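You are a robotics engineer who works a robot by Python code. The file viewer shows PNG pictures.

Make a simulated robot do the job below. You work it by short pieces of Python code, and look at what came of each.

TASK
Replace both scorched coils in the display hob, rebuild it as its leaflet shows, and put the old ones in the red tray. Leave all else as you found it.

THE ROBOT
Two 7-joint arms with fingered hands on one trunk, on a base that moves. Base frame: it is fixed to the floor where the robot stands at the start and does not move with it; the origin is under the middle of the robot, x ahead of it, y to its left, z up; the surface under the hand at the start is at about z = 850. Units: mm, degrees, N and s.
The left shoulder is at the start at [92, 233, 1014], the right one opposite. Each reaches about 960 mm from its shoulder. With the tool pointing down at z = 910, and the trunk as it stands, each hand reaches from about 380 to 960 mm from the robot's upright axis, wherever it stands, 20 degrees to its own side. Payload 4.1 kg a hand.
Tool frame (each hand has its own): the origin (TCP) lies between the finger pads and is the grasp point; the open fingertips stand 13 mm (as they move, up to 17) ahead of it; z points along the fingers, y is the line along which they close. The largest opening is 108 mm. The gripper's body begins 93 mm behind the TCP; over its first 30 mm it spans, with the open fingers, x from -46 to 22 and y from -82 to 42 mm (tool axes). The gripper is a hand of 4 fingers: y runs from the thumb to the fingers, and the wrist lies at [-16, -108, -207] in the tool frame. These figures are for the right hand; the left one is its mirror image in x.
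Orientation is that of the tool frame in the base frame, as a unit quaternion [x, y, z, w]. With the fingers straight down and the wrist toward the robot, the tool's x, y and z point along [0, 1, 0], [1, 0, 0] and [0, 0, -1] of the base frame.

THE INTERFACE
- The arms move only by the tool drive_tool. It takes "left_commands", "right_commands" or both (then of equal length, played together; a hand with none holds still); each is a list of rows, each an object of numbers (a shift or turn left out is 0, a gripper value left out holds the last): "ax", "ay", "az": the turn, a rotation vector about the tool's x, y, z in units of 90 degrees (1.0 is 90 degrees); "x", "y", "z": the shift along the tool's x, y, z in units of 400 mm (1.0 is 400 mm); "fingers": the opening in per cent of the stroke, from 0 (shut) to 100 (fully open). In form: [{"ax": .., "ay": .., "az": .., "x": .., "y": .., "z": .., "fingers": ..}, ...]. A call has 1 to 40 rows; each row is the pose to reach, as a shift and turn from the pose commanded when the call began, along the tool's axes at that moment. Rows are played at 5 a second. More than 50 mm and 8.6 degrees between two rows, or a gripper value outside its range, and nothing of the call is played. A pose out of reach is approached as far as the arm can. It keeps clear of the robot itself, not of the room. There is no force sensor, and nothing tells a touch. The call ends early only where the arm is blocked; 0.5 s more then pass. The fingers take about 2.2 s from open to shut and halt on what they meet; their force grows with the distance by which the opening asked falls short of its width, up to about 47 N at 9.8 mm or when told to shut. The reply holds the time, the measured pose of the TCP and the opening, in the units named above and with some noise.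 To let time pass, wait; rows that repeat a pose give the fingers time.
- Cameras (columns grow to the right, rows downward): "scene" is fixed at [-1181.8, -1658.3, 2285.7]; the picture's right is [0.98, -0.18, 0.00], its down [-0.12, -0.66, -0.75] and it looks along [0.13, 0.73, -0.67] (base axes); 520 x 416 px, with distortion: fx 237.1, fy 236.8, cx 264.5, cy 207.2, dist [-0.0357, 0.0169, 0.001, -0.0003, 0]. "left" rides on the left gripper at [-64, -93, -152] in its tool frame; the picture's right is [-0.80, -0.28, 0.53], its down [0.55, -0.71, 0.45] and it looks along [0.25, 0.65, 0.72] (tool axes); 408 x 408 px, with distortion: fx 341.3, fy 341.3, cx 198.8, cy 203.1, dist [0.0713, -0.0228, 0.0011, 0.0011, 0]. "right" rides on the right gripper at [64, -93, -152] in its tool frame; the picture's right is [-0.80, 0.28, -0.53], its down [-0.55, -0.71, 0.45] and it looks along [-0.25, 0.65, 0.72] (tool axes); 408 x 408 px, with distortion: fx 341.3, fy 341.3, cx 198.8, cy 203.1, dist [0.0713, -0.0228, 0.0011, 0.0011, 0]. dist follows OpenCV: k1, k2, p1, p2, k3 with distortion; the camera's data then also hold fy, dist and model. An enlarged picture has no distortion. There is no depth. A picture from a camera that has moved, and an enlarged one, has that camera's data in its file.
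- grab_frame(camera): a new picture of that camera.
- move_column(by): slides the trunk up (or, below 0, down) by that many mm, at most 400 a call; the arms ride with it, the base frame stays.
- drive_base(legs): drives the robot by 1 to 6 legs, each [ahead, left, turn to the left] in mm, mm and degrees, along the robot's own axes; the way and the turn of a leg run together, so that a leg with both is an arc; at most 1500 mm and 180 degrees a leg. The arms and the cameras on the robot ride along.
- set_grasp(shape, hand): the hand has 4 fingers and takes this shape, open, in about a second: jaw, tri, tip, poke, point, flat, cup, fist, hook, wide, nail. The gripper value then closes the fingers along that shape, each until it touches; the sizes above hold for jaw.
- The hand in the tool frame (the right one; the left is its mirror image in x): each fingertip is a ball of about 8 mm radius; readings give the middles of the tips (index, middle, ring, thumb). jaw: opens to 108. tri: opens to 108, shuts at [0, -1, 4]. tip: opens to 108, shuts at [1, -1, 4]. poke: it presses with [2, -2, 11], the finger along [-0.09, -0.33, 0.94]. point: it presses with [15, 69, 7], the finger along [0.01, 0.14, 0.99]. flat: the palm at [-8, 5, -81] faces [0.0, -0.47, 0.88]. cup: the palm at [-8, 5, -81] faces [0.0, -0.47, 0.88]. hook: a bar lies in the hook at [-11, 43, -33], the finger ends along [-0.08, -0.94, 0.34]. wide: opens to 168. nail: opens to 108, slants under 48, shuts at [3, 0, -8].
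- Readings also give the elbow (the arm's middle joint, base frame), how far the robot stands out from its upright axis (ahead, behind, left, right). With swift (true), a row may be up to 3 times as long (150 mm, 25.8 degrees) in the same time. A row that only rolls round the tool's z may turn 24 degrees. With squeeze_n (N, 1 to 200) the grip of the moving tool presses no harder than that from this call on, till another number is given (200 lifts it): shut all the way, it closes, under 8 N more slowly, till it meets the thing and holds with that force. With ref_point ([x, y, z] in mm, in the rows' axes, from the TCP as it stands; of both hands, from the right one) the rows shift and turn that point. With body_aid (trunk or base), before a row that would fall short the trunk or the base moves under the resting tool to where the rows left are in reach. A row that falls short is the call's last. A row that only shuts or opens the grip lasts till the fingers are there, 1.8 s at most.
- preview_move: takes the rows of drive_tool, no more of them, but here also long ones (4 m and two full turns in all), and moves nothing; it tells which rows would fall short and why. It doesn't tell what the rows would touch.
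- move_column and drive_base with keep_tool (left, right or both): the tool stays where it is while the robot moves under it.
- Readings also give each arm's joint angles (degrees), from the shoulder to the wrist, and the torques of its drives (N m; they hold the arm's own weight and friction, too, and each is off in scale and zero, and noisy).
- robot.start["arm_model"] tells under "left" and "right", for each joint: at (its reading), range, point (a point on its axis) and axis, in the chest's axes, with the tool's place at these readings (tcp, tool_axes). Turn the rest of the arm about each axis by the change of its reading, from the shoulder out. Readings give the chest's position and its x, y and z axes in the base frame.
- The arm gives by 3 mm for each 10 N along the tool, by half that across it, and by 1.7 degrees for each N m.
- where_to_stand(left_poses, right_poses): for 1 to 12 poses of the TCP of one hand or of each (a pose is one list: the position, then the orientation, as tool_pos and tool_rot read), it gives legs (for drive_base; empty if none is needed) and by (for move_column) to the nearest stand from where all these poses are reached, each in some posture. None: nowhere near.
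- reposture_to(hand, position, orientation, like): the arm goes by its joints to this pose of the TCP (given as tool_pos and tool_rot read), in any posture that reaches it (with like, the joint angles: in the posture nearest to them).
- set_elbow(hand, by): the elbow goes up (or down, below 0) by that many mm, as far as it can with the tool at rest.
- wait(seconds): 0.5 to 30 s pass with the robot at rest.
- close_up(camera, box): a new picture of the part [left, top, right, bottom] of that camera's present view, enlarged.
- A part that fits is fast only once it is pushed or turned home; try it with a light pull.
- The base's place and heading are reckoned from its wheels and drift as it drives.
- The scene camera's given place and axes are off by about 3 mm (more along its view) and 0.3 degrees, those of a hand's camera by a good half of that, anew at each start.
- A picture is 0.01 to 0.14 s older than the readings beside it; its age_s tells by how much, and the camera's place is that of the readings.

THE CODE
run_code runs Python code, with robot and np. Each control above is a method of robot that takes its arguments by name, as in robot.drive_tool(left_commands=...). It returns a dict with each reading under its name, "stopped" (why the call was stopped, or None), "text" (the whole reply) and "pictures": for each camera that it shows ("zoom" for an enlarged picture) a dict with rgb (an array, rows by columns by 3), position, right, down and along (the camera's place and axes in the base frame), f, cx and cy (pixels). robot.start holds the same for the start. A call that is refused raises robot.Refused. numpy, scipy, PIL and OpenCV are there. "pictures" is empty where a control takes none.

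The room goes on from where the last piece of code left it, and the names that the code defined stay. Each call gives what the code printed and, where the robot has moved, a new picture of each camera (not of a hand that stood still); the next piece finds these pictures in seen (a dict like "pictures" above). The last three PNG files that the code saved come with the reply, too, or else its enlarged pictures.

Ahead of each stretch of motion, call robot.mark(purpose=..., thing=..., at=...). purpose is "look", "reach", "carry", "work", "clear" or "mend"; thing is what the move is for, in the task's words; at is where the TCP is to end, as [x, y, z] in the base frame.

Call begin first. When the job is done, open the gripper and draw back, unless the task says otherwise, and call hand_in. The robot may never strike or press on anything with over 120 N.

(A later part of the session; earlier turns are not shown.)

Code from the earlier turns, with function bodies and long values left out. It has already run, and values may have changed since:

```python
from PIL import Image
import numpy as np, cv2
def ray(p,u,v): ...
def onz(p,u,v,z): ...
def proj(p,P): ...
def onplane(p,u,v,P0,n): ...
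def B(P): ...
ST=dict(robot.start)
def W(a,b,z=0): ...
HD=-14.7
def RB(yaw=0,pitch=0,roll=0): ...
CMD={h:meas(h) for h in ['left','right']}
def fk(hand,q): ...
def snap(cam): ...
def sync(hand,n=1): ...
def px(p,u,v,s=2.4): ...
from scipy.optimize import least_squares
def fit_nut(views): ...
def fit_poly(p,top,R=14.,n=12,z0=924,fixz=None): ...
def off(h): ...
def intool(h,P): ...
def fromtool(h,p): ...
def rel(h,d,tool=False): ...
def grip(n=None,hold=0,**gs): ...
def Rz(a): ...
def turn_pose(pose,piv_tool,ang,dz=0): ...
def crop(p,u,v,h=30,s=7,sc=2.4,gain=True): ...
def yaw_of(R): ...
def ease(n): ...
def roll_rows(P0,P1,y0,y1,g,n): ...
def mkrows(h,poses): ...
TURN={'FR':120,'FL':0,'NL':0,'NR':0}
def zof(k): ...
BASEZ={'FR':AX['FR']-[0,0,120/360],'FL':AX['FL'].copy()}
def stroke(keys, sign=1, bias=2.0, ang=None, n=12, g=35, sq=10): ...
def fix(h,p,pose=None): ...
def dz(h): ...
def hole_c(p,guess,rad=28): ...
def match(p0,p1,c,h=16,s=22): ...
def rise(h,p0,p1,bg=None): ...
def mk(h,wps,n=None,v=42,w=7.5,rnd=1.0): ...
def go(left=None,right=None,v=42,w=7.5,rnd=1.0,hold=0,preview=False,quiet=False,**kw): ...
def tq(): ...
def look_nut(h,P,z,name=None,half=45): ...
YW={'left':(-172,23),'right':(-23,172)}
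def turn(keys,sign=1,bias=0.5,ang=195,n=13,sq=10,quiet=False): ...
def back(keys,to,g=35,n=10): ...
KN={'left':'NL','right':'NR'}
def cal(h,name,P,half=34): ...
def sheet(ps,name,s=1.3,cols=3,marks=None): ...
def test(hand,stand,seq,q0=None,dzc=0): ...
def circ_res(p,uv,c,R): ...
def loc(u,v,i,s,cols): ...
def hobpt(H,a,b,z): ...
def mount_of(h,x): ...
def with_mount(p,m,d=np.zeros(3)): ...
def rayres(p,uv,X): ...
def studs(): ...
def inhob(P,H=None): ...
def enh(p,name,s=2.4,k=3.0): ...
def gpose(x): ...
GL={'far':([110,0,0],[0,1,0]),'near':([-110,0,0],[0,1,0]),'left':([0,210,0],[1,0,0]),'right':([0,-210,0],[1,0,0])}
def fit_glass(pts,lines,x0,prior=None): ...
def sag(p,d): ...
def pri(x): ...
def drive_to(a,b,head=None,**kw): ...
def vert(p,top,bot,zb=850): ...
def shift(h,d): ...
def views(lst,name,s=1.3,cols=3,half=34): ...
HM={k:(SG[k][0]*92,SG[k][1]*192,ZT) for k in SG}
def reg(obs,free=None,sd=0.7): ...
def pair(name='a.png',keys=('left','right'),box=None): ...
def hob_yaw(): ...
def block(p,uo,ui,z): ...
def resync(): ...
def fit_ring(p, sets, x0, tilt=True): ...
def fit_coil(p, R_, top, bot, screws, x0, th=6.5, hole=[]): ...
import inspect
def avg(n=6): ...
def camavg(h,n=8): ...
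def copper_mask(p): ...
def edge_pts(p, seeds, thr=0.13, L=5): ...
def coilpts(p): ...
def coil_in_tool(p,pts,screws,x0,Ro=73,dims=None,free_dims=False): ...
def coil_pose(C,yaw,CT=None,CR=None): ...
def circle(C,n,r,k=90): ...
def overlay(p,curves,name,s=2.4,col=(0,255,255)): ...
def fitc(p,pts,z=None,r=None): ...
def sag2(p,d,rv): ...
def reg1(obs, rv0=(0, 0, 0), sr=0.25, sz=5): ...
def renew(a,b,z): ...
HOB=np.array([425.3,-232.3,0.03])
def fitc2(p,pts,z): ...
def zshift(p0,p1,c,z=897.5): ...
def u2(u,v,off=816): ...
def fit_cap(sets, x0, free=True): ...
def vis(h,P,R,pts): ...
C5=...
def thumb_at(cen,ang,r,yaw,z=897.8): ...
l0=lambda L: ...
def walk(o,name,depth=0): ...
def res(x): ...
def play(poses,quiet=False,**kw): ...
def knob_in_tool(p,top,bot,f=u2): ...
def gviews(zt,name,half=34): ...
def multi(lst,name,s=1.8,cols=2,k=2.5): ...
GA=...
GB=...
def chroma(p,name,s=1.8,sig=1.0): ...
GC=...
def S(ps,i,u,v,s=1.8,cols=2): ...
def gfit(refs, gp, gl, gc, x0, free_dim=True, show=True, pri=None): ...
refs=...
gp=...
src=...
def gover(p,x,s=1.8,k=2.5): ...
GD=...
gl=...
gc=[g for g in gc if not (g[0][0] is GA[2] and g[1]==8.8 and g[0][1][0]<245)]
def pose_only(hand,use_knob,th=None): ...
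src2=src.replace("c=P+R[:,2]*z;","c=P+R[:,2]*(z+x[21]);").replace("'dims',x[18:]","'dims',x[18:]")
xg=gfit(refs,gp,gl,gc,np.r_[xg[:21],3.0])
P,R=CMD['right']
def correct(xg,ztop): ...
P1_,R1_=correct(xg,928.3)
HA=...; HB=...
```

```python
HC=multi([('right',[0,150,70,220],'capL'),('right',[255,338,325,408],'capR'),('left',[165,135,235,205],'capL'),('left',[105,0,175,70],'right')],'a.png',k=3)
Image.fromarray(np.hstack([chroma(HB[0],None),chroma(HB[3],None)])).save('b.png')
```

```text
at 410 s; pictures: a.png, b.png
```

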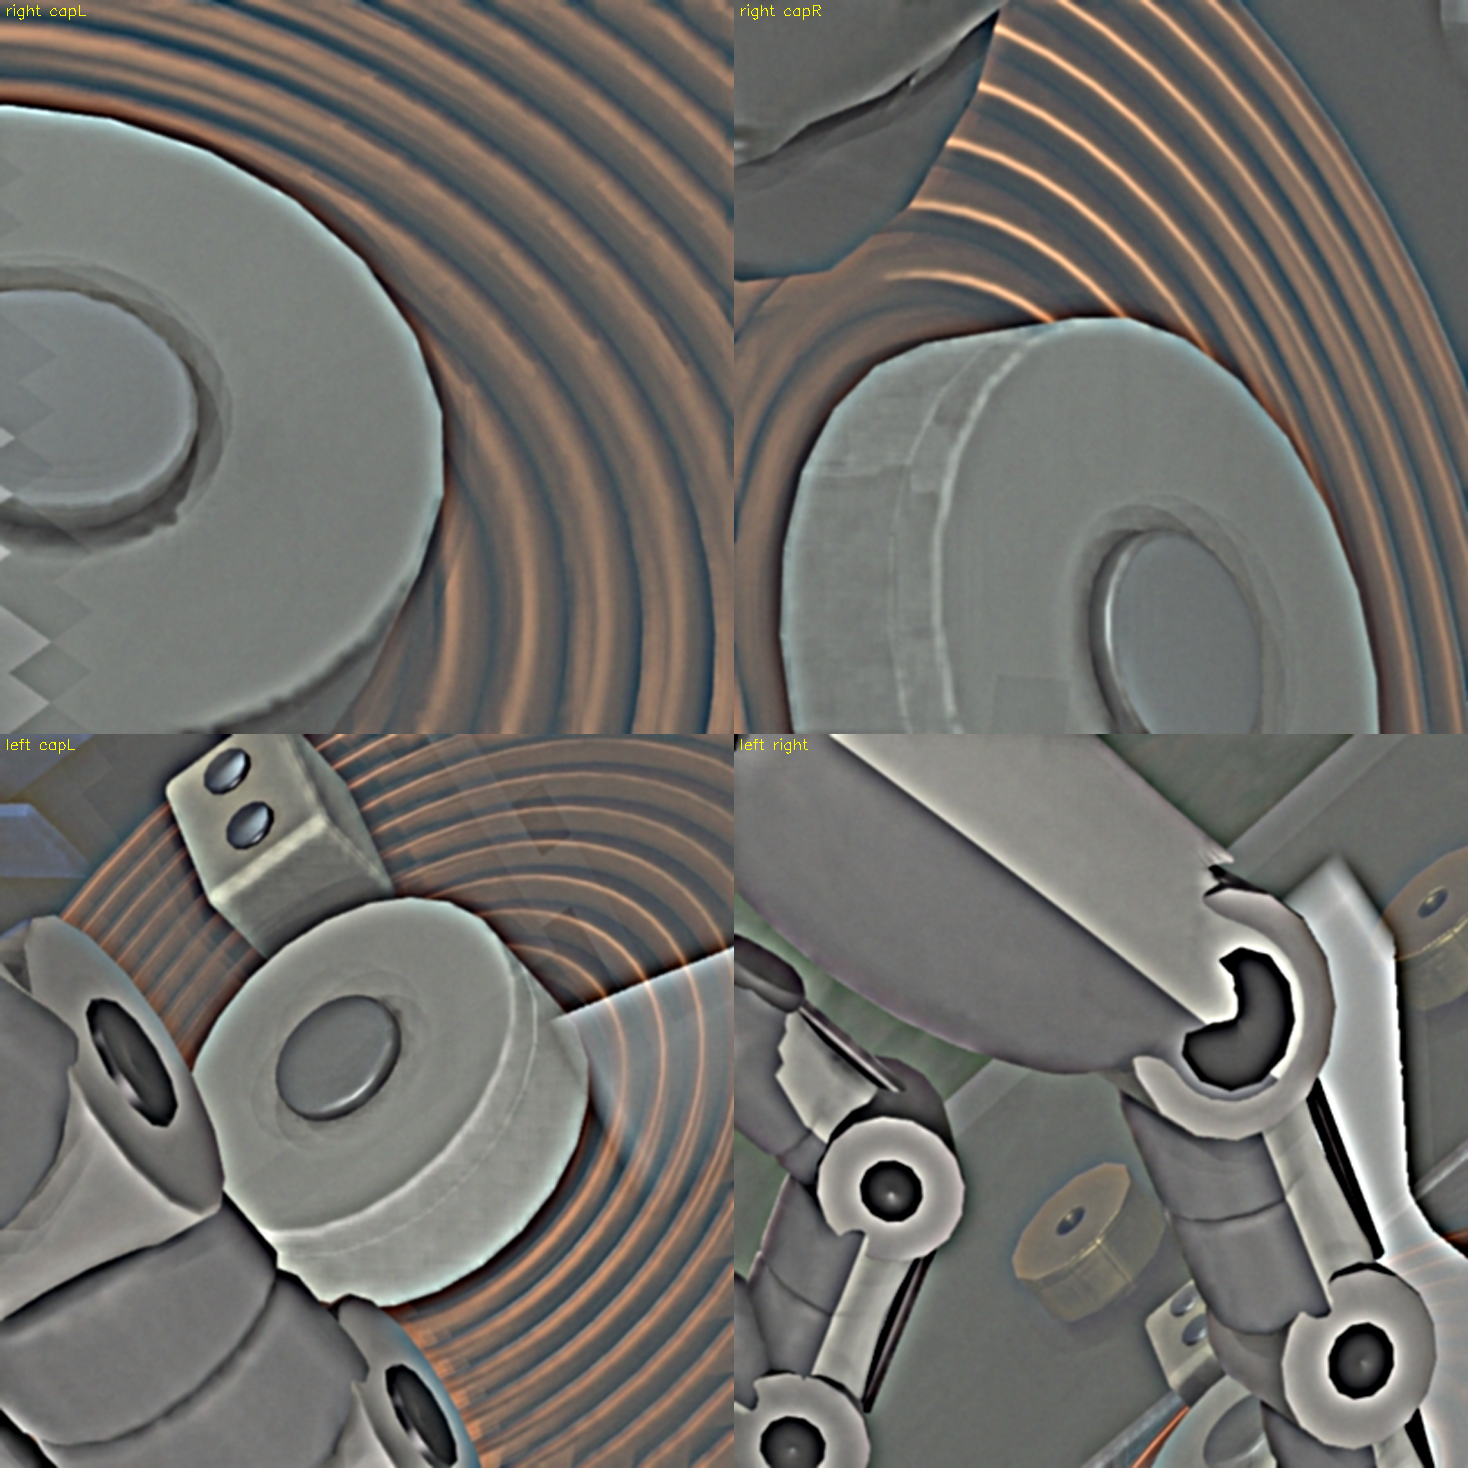

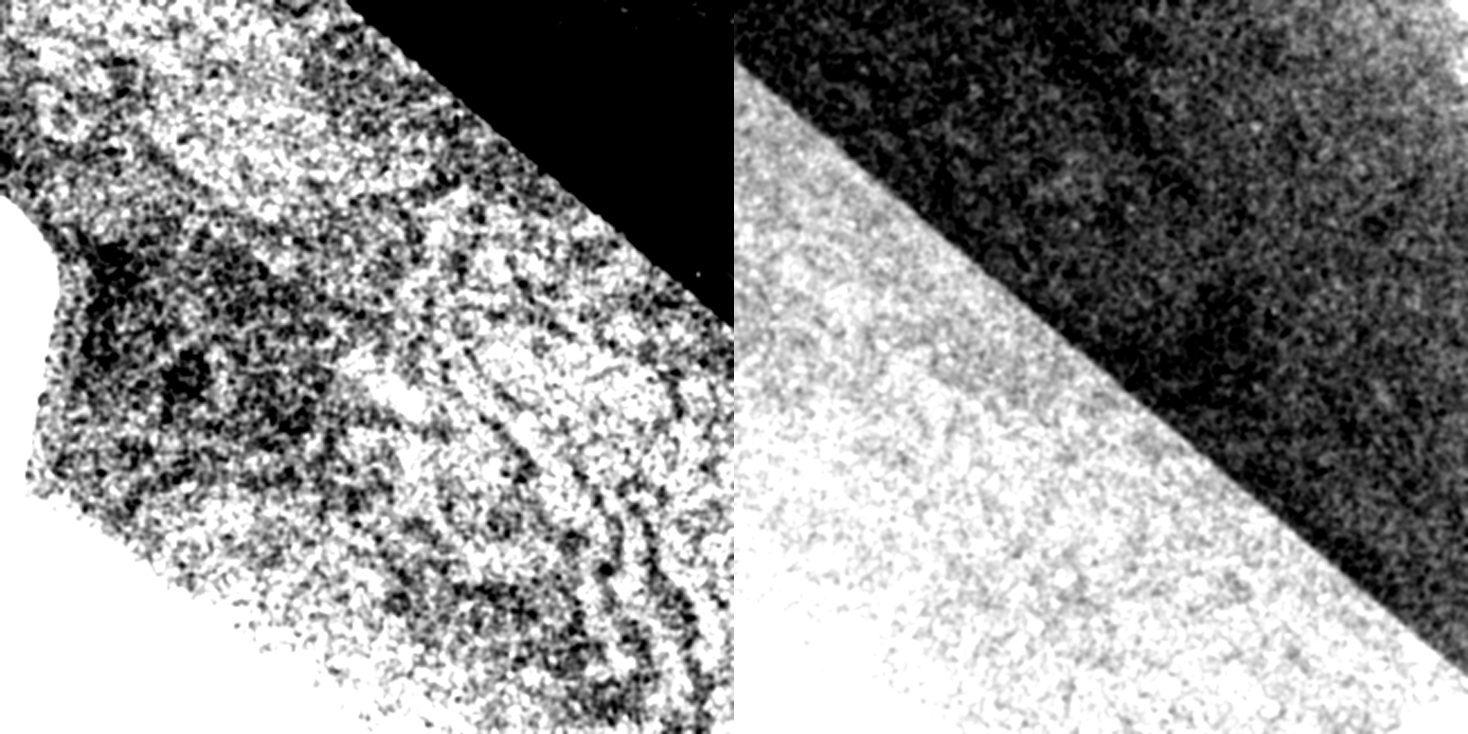

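```python
xg1=xg.copy()
def seenat(pu,z,x):
    p,uv=pu; o=6 if p['hand']=='left' else 12; return tuple(inhob(onz(sag2(p,x[o:o+3],x[o+3:o+6]),*uv,z)))
mL=seenat(S(GB,3,930,1112),899.4,xg1); mR=seenat(S(GC,2,468,1353),899.4,xg1); mF=seenat(S(GB,2,541,1124),905.3,xg1); mLl=seenat(S(GA,3,1071,1055),899.4,xg1); print(mL,mR,mF,mLl)
refs2=[(S(HA,0,267,464),HM['NL'],0.2),(S(HC,2,337,1055),mLl,0.4),(S(HA,1,888,66),(-92,-192,905.3),0.5),
       (S(HB,2,488,1281),(92,-192,905.3),0.3),(S(HC,0,57,393),mL,0.3),(S(HC,1,1188,641),mR,0.3)]
gp2=[(S(HA,0,244,387),(-92,192,0)),(S(HA,0,265,427),lambda hw,hl,th:(-92,192,-th)),(S(HA,0,601,389),lambda hw,hl,th:(-hw,hl,0))]
gl2=[(S(HA,0,85,733),'left',0),(S(HA,0,350,562),'left',0),(S(HA,0,155,733),'left',1),(S(HA,0,238,0),'near',0),(S(HA,1,1047,0),'near',0),(S(HA,1,1467,452),'near',0),
     (S(HA,2,235,1070),'far',0),(S(HA,2,269,1325),'far',0),(S(HC,3,1352,736),'right',0),(S(HC,3,1232,846),'right',0),(S(HC,3,950,1100),'right',0),
     (S(HB,0,345,0),'far',0),(S(HB,0,733,326),'far',0),(S(HB,3,734,799),'far',0),(S(HB,3,1467,1411),'far',0)]
gc2=[(S(HA,3,*u),19.2,16.4) for u in [(855,1145),(865,1108),(900,1050),(950,1003),(1000,974),(1035,967)]]+[(S(HA,3,*u),8.8,16.4) for u in [(1130,1135),(1145,1085)]]+\
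    [(S(HB,1,*u),19.2,16.4) for u in [(960,147),(995,143),(1040,152),(1090,180),(1135,225),(1168,280)]]+[(S(HB,1,*u),8.8,16.4) for u in [(805,330),(812,275),(830,240),(815,405),(830,445),(870,485)]]
xg=gfit(refs2,gp2,gl2,gc2,np.r_[0,0,928,0,0,0,xg1[6:]],pri=lambda x:[(x[21]-3.55)/0.4])
```

```text
(np.float64(0.56), np.float64(105.49), np.float64(899.4)) (np.float64(0.56), np.float64(-125.87), np.float64(899.4)) (np.float64(90.51), np.float64(-190.07), np.float64(905.3)) (np.float64(-0.06), np.float64(103.87), np.float64(899.4))
glass [ -0.33   0.08 928.75   0.19  -0.21  -0.17] +- [0.24 0.34 0.35 0.08 0.09 0.17]
left [-1.4 -0.1 -1.3] [-0.53  0.24  0.32] right [-5.5  1.5  3.6] [-0.32  0.09  0.13] dims [109.79 209.94   4.76   3.56]
ref [ 0.3  0.1 -0.3 -0.1 -1.4 -0.1  1.8 -1.   0.1  0.7 -2.2  1. ]
pt [-0.4  0.4 -0.7 -0.3  0.9  0.4]
line [ 0.2  0.9 -0.4  0.2  0.5 -1.2  0.2 -0.3 -0.9  0.2  0.8 -0.2 -0.5  0.9 -0.7]
circ [-0.7  0.   0.8  0.6  0.3 -0.8 -0.3 -0.7 -0.2 -0.1 -0.3 -0.7 -0.9 -0.7 -0.5  0.2  0.1 -0.   0.6 -1.3]
holes {'FL': [-1.0, 0.4, 4.2], 'FR': [0.3, 0.4, 5.7], 'NL': [-1.0, -0.2, 3.7], 'NR': [0.3, -0.2, 5.1]}
at 410 s; pictures: none, as the robot has not moved
```

```python
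refs2[3]=(S(HB,2,488,1281),mF,0.3)
xg=gfit(refs2,gp2,gl2,gc2,xg,pri=lambda x:[(x[21]-3.55)/0.4])
P2_,R2_=correct(xg,919.0); print(B(P2_-CMD['right'][0]),yaw_of(R2_))
if go(right=[(P2_-[0,0,12],R2_)],preview=True):
    go(right=[(P2_+[0,0,7],R2_,None,2),(P2_,R2_,None,2)],w=0.3); tq()
    JA=multi([('left',[285,115,355,185],'NLc'),('left',[170,0,240,70],'NR'),('right',[148,215,268,335],'knob'),('right',[140,85,220,165],'far2')],'a.png',k=3.5)
```

```text
glass [ -0.32  -0.04 928.52   0.18  -0.19  -0.09] +- [0.24 0.34 0.35 0.08 0.09 0.17]
left [-1.2 -0.3 -1.4] [-0.49  0.29  0.31] right [-5.4  1.4  3.3] [-0.15  0.22  0.15] dims [109.8  209.95   4.77   3.58]
ref [ 0.5  0.1 -0.5 -0.2 -1.6 -0.2  0.5 -0.5  0.1  0.5 -0.9  0.8]
pt [-0.5  0.4 -0.8 -0.3  0.9  0.4]
line [ 0.2  1.  -0.5  0.2  0.5 -1.2  0.1 -0.4 -0.8  0.1  0.7 -0.5 -0.6  1.  -0.2]
circ [-0.7  0.   0.8  0.6  0.3 -0.7 -0.2 -0.7 -0.2 -0.1 -0.3 -0.7 -0.9 -0.7 -0.6  0.1  0.1 -0.1  0.5 -1.4]
holes {'FL': [-0.9, 0.2, 3.9], 'FR': [0.3, 0.2, 5.2], 'NL': [-0.9, -0.3, 3.7], 'NR': [0.3, -0.3, 5.0]}
[ 0.3 -0.  -9.5] 5.714238147584666
3 rows; every row is in reach
right B [ 428.3 -234.5  932.9] meas-cmd [-5.07  1.25  3.93] rot [ 0.19  0.23 -0.18] w 17.4 q [54, 19, -74, 122, 19, -106, 92]
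left [11.32, 7.26, 9.13, -0.27, 0.0, 0.58, 0.01]
right [19.15, 0.63, 9.13, 4.7, -2.54, -0.01, 0.18]
at 411 s; pictures: scene, right, a.png
```

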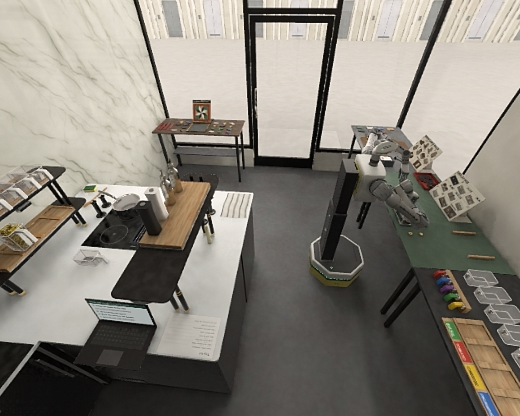

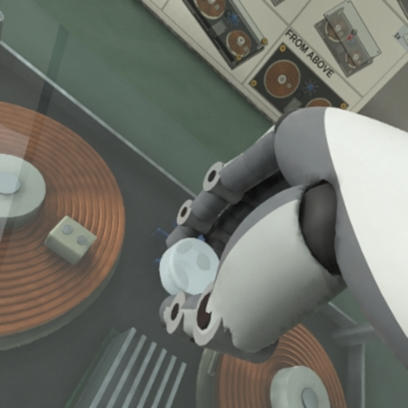

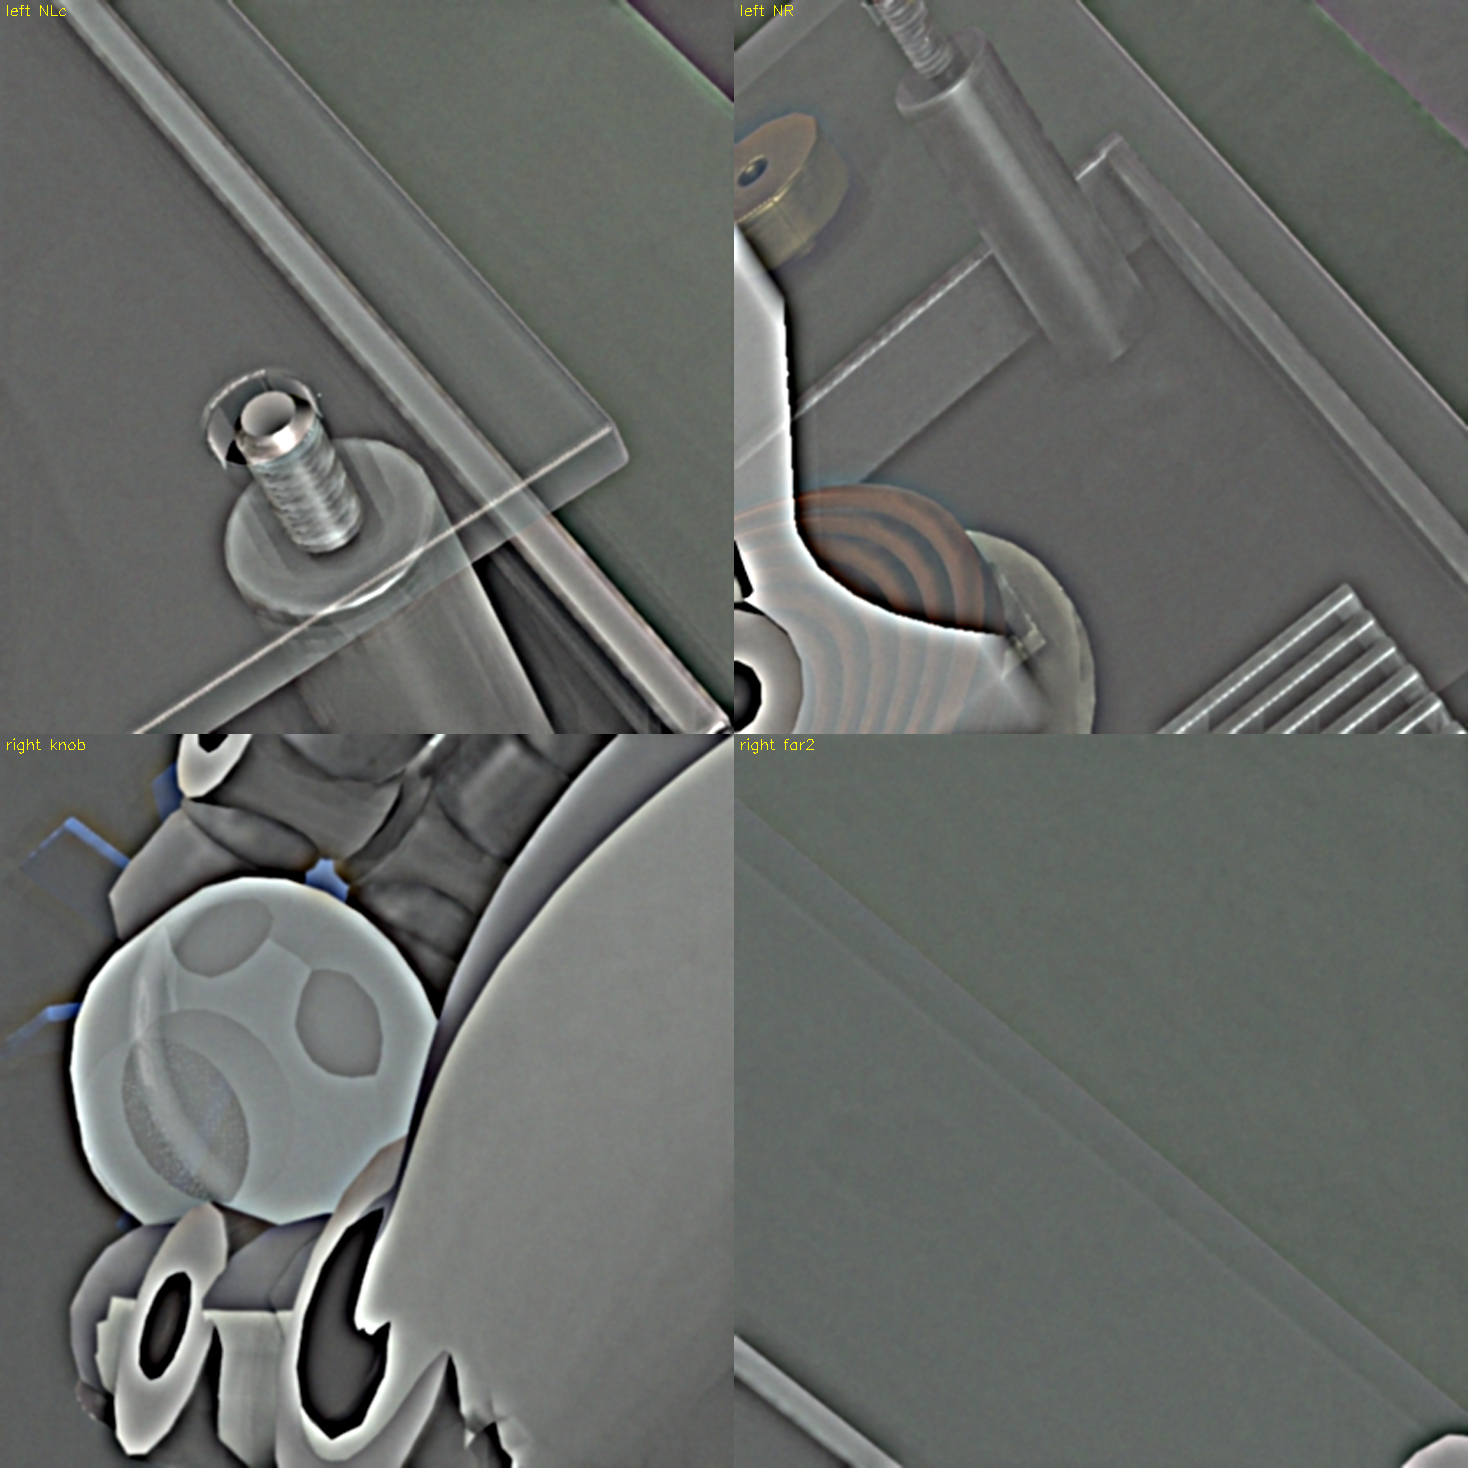

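```python
go(right=[(P2_-[0,0,11.2],R2_,None,2.2)]); tq()
JB=multi([('left',[285,120,355,190],'NLc'),('left',[170,0,240,70],'NR'),('right',[148,215,268,335],'knob'),('right',[140,85,220,165],'far2')],'a.png',k=3.5)
```

```text
right B [ 428.7 -234.5  920.2] meas-cmd [-4.67  1.15  2.43] rot [ 0.03  0.24 -0.19] w 17.2 q [53, 19, -75, 121, 18, -105, 92]
left [11.67, 6.96, 7.96, -0.21, 0.1, 0.46, -0.08]
right [18.2, 0.58, 8.19, 4.27, -2.24, 0.05, 0.19]
at 414 s; pictures: scene, right, a.png
```

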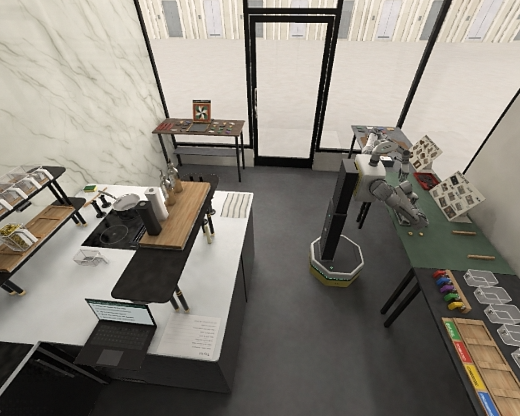

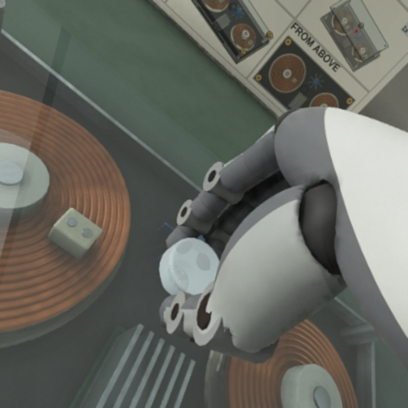

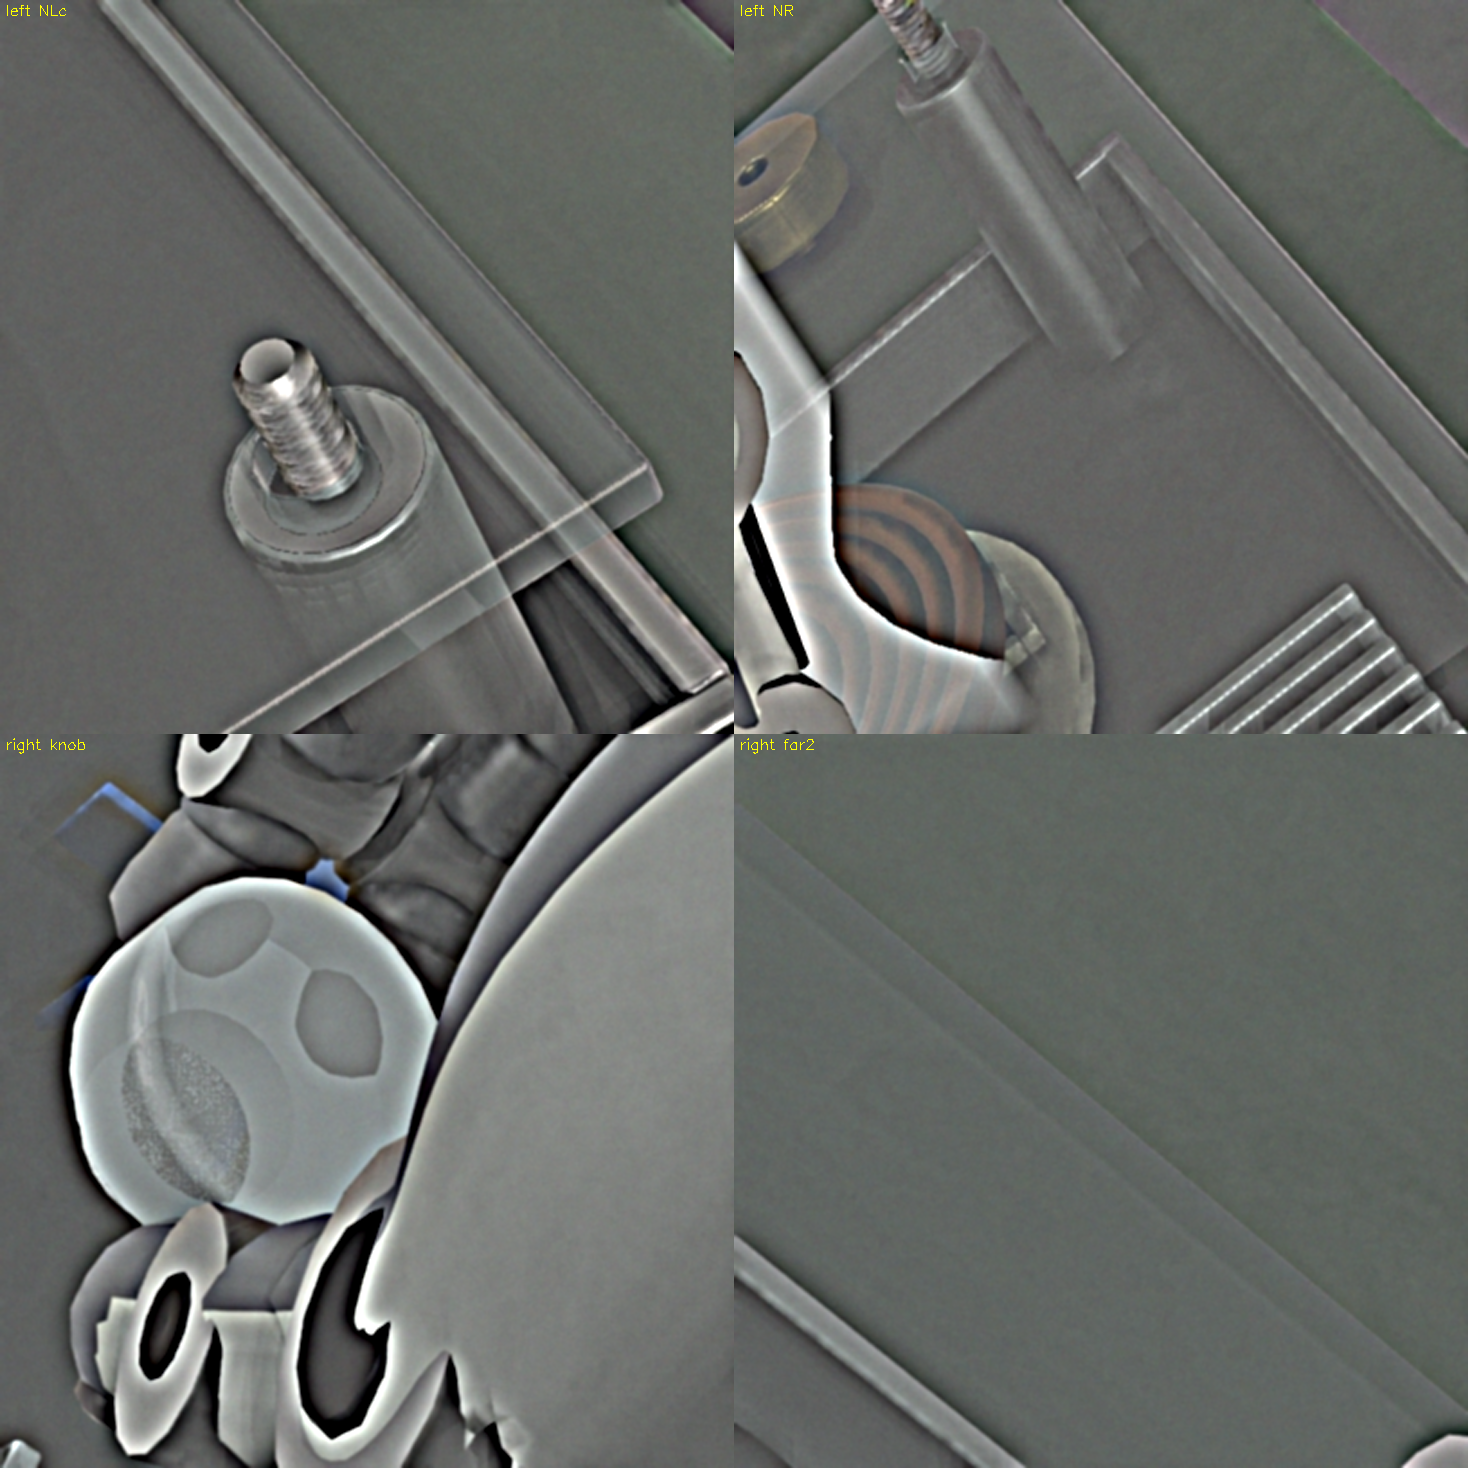

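```python
robot.mark(purpose='clear',thing='glass',at=[float(v) for v in P2_+[0,0,50]])
play({'right':[(P2_-[0,0,12.0],R2_,0)]},quiet=True)
grip(right=50)
pl=fix('left',snap('left')); pl=sag2(pl,xg[6:9],xg[9:12])
nFL=onz(pl,*px(pl,675,858)[1:],863.3); nNL=onz(pl,*px(pl,905,734)[1:],863.3); print(B(nFL),B(nNL),inhob(nFL),inhob(nNL))
H0=np.array([416.0,-240.3,-1.2])
print({k:inhob(W(*v,863.3),H0) for k,v in dict(FL=(434.2,54.7),NL=(352,54),FR=(434.5,-546.7),NR=(350.3,-545.6)).items()})
print(YW,KN,BASEZ,TURN); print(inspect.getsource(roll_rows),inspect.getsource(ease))
q=sag2(JB[0],xg[6:9],xg[9:12]); fitc2(q,[S(JB,0,*u)[1] for u in [(223,490),(232,452),(360,385),(405,400),(430,435),(428,480),(400,528),(350,557),(300,565),(255,552),(228,522)]],905.0)
```

```text
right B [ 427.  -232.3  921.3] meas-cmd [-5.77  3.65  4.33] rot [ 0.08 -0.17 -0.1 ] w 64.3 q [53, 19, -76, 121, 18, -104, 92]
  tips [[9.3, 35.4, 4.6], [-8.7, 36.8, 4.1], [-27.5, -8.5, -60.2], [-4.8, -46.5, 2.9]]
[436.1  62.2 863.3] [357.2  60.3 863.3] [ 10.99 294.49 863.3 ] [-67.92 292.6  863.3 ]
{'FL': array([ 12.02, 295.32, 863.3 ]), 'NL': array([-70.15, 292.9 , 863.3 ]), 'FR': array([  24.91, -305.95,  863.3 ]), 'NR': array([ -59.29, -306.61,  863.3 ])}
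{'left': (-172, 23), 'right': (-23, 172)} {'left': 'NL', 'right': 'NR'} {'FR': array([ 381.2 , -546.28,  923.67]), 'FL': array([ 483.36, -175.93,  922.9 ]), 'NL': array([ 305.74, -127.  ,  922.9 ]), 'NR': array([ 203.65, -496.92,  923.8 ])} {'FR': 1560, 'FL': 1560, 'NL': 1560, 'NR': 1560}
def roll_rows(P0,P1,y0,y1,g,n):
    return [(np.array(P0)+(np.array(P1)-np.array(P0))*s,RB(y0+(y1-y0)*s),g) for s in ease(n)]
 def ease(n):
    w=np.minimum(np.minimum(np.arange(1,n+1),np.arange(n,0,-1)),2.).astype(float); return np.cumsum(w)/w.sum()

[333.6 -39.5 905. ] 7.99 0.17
at 416 s; pictures: scene, right
```

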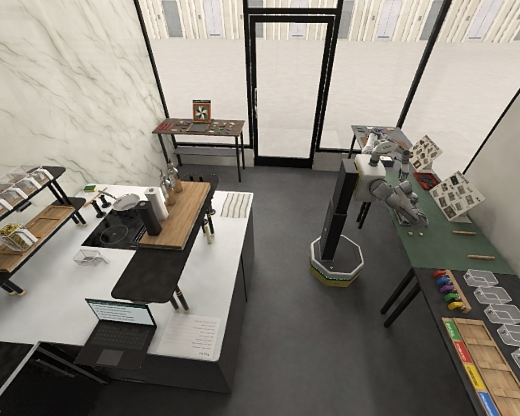

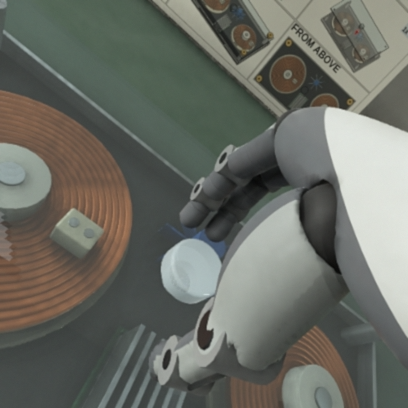

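```python
NUT={'FL':hobpt(HOB,11,294.5,863.3),'NL':hobpt(HOB,-68,292.6,863.3),'FR':hobpt(HOB,24.5,-305.5,863.3),'NR':hobpt(HOB,-59.5,-306.3,863.3)}
stand=(-161,-258); dv=W(*stand)-np.r_[ST['robot x, y, heading'][:2],0]; dv[2]=0; print(B(dv))
robot.mark(purpose='reach',thing='far thumb nuts',at=[float(v) for v in NUT['FR']])
P0=CMD['right'][0]
preL=NUT['FL']-dv; preL[2]=945; preR=NUT['FR']-dv; preR[2]=945
wr=[(P0+[0,0,45],None,None,16),(W(470,-400,975),RB(35),40),(preR,RB(60),36)]
wl=[(preL+[0,0,15],RB(-30),36),(preL,RB(-10),36)]
if go(left=wl,right=wr,preview=True):
    go(left=wl,right=wr)
    drive_to(*stand)
```

```text
[-85.1  44.2   0. ]
14 rows; every row is in reach
left B [519.3  17.1 944.8] meas-cmd [-2.13 -0.39 -0.2 ] rot [-0.44  0.26 -0.21] w 38.4 q [52, 80, -75, 124, 38, -47, 68]
right B [ 529.7 -579.6  948.3] meas-cmd [-4.62  3.62  3.3 ] rot [ 0.21 -0.09 -0.12] w 39.0 q [50, 73, -59, 114, 87, -45, -12]
leg [-84.7  44.9   0. ] now [-162.2 -260.7    0. ] -13.9
left B [433.8  61.4 942.7] meas-cmd [-0.73  2.11 -2.3 ] rot [-0.6   0.3  -0.21] w 38.4 q [52, 80, -75, 124, 38, -47, 67]
right B [ 443.1 -535.9  947.7] meas-cmd [-4.42  5.82  2.7 ] rot [ 0.11 -0.04 -0.07] w 39.0 q [50, 73, -59, 114, 87, -45, -12]
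at 422 s; pictures: scene, right, left
```

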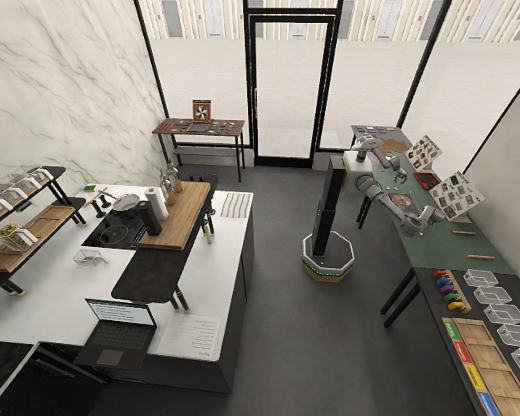

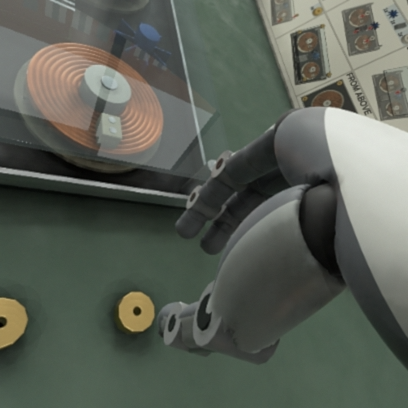

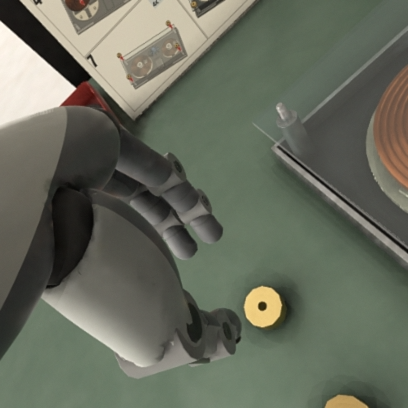

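```python
shift('left',[-1.0,2.0,-1.0]); shift('right',[-4.5,5.6,2.8])
U1=views([('left','nutFL',NUT['FL']),('right','nutFR',NUT['FR']),('left','FL',hobpt(HOB,92,192,912)),('right','FR',hobpt(HOB,92,-192,912))],'v.png',1.8,2,34)
U1b=views([('right','capR',hobpt(HOB,*HM['capR'])),('right','nutNR',NUT['NR'])],'v2.png',1.8,2,34)
```

```text
at 422 s; pictures: v.png, v2.png
```

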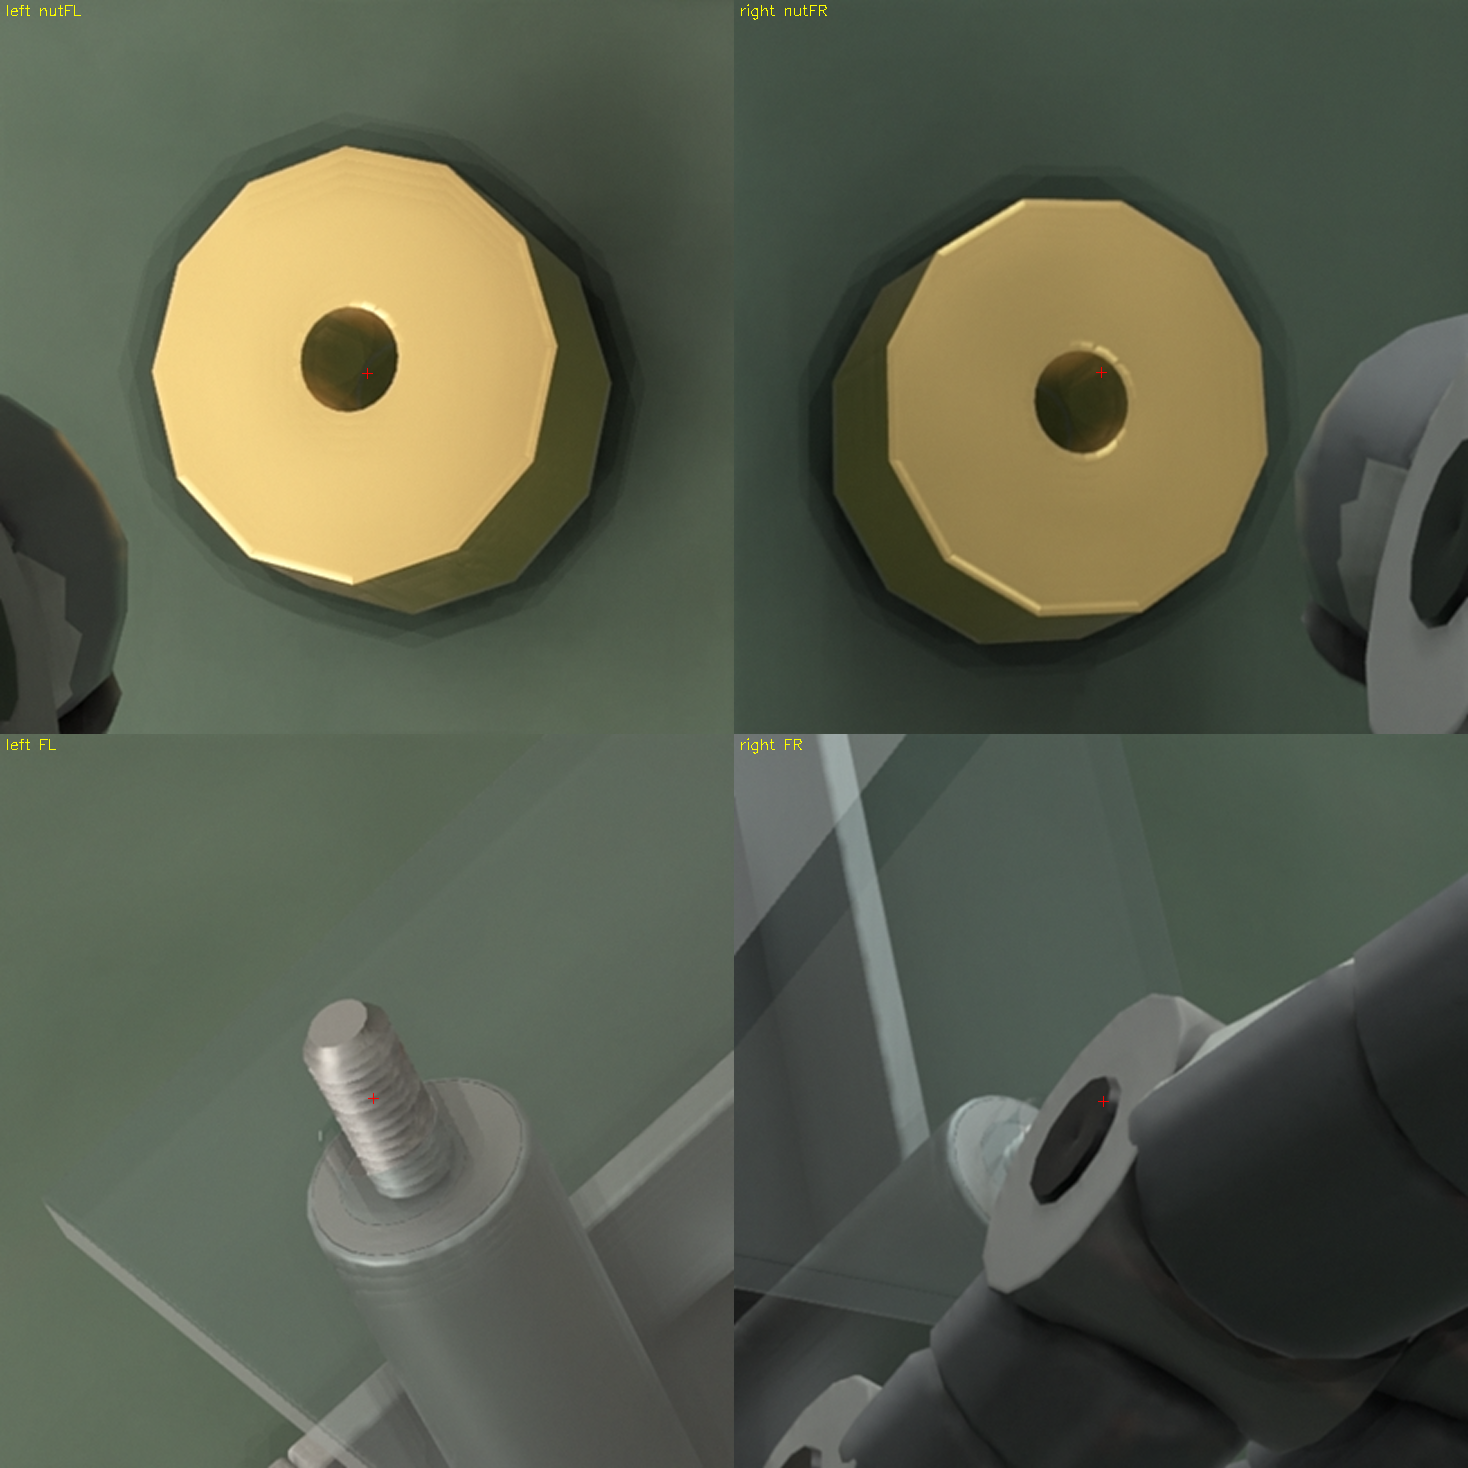

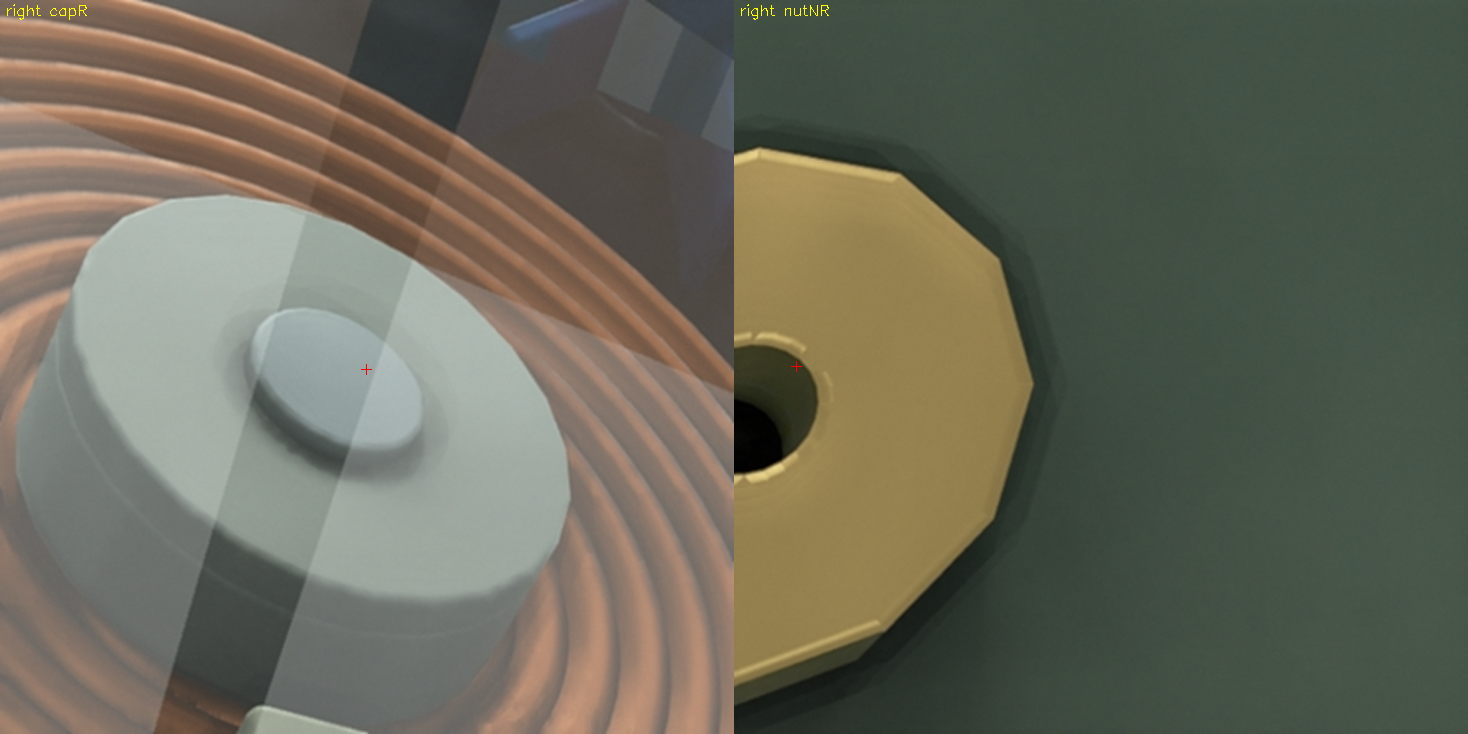

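```python
def nutfit(ps,i,V,s=1.8,cols=2,fixz=None,R_=14.0):
    p=ps[i]; uv=[S(ps,i,*u,s,cols)[1] if u else None for u in V]
    def res(x):
        out=[]
        for j,u in enumerate(uv):
            if u is None: continue
            a=x[3]-np.pi/6*j; out+=list(proj(p,[x[0]+R_*np.cos(a),x[1]+R_*np.sin(a),x[2] if fixz is None else fixz])[0]-np.array(u))
        return np.array(out)
    z0=fixz or p['pose'][0][2]-40; T=np.array([onz(p,*u,z0) for u in uv if u is not None]); c=T.mean(0); d=onz(p,*uv[0],z0)-c
    s_=least_squares(res,[c[0],c[1],z0,np.arctan2(d[1],d[0])]); x=s_.x; flat=(np.degrees(x[3])+15-HD)%30
    X=np.r_[x[:2],fixz or x[2]]; print(p['hand'],B(X),'flat yaw',round(flat,1),'rms',round(float(np.sqrt(np.mean(s_.fun**2))),2)); return X,flat
VL=[(346,146),(447,165),(526,237),(558,346),(534,461),(459,549),(353,584),(250,556),(177,478),(152,371),(178,264),(248,182)]
VR=[(1024,199),(1122,201),(1208,254),(1260,346),(1268,453),(1225,552),(1141,612),(1038,615),(944,560),(889,461),(887,346),(938,251)]
nutfit(U1,0,VL); nutfit(U1,1,VR)
XL,fL=nutfit(U1,0,VL,fixz=863.0); XR,fR=nutfit(U1,1,VR,fixz=863.0)
print('holes',B(onz(U1[0],*S(U1,0,349,359)[1],863.3)),B(onz(U1[1],*S(U1,1,1081,402)[1],863.3)))
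print('FL stud',inhob(onz(U1[2],*S(U1,2,338,1022)[1],919.3)),'capR',inhob(onz(U1b[0],*S(U1b,0,340,372)[1],899.4)))
```

```text
left [437.3  62.5 863.9] flat yaw 10.4 rms 0.43
right [ 448.4 -539.6  863.3] flat yaw 28.0 rms 0.27
left [437.8  62.7 863. ] flat yaw 10.4 rms 0.55
right [ 448.5 -539.6  863. ] flat yaw 28.0 rms 0.29
holes [437.6  62.6 863.3] [ 448.3 -539.7  863.3]
FL stud [ 92.02 191.59 919.3 ] capR [  -1.81 -126.48  899.4 ]
at 422 s; pictures: none, as the robot has not moved
```

```python
pp=pair(None)
for h,u in (('left',(200,199)),('right',(210,203))):
    P,R=CMD[h]; print(h,R.T@(onz(pp[h],*u,P[2])-P))
YP={'left':fL+30,'right':fR+90}; XN={'left':XL,'right':XR}
gN={h:np.r_[XN[h][:2],863.6] for h in XN}
wp={h:[(gN[h]+[0,0,28],RB(YP[h]),35),(gN[h],RB(YP[h]),35,9)] for h in XN}
print(go(**wp,preview=True))
```

```text
left [-0.4  -0.78  0.  ]
right [ 0.11 -0.53  0.  ]
13 rows; every row is in reach
True
at 422 s; pictures: scene, 871_zoom.png, 872_zoom.png
```

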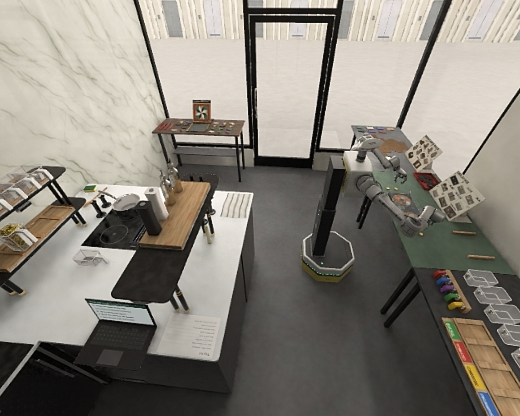

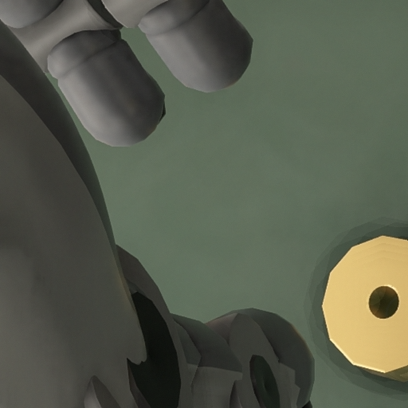

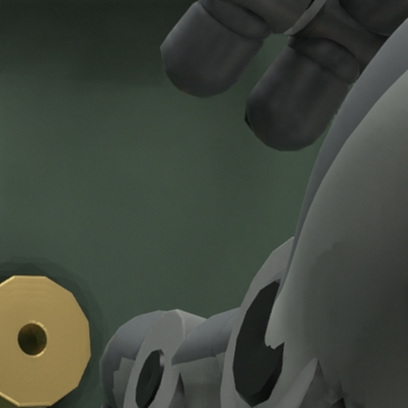

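```python
go(**wp)
U2=pair('a.png'); tq()
def inhand(ps,z=None):
    out={}
    for h,p in ps.items():
        c,ax=hole_c(p,(204,202)); P,R=p['pose']; out[h]=R.T@(onz(p,*c,P[2] if z is None else z)-P); print(h,'hole px',c.round(1),np.round(ax,1),'tool',out[h].round(2))
    return out
ih=inhand(U2,863.3)
```

```text
left B [436.6  61.7 863.9] meas-cmd [-1.37 -0.58  0.3 ] rot [-0.55  0.21 -0.28] w 38.4 q [46, 62, -74, 117, 27, -86, 113]
right B [ 447.6 -538.6  864.1] meas-cmd [-0.64  1.12  0.5 ] rot [ 0.13 -0.1   0.12] w 38.2 q [54, 54, -58, 82, 112, -80, -88]
left [13.83, 7.45, 8.55, 3.27, -0.96, -0.16, -0.05]
right [20.98, 10.76, 8.58, 0.79, -0.15, -0.01, 0.02]
left hole px [193.8 198.6] [35.2 42.9] tool [0.68 0.05 0.3 ]
right hole px [209.8 199. ] [33.  41.4] tool [0.26 0.25 0.3 ]
at 425 s; pictures: scene, right, left, a.png
```

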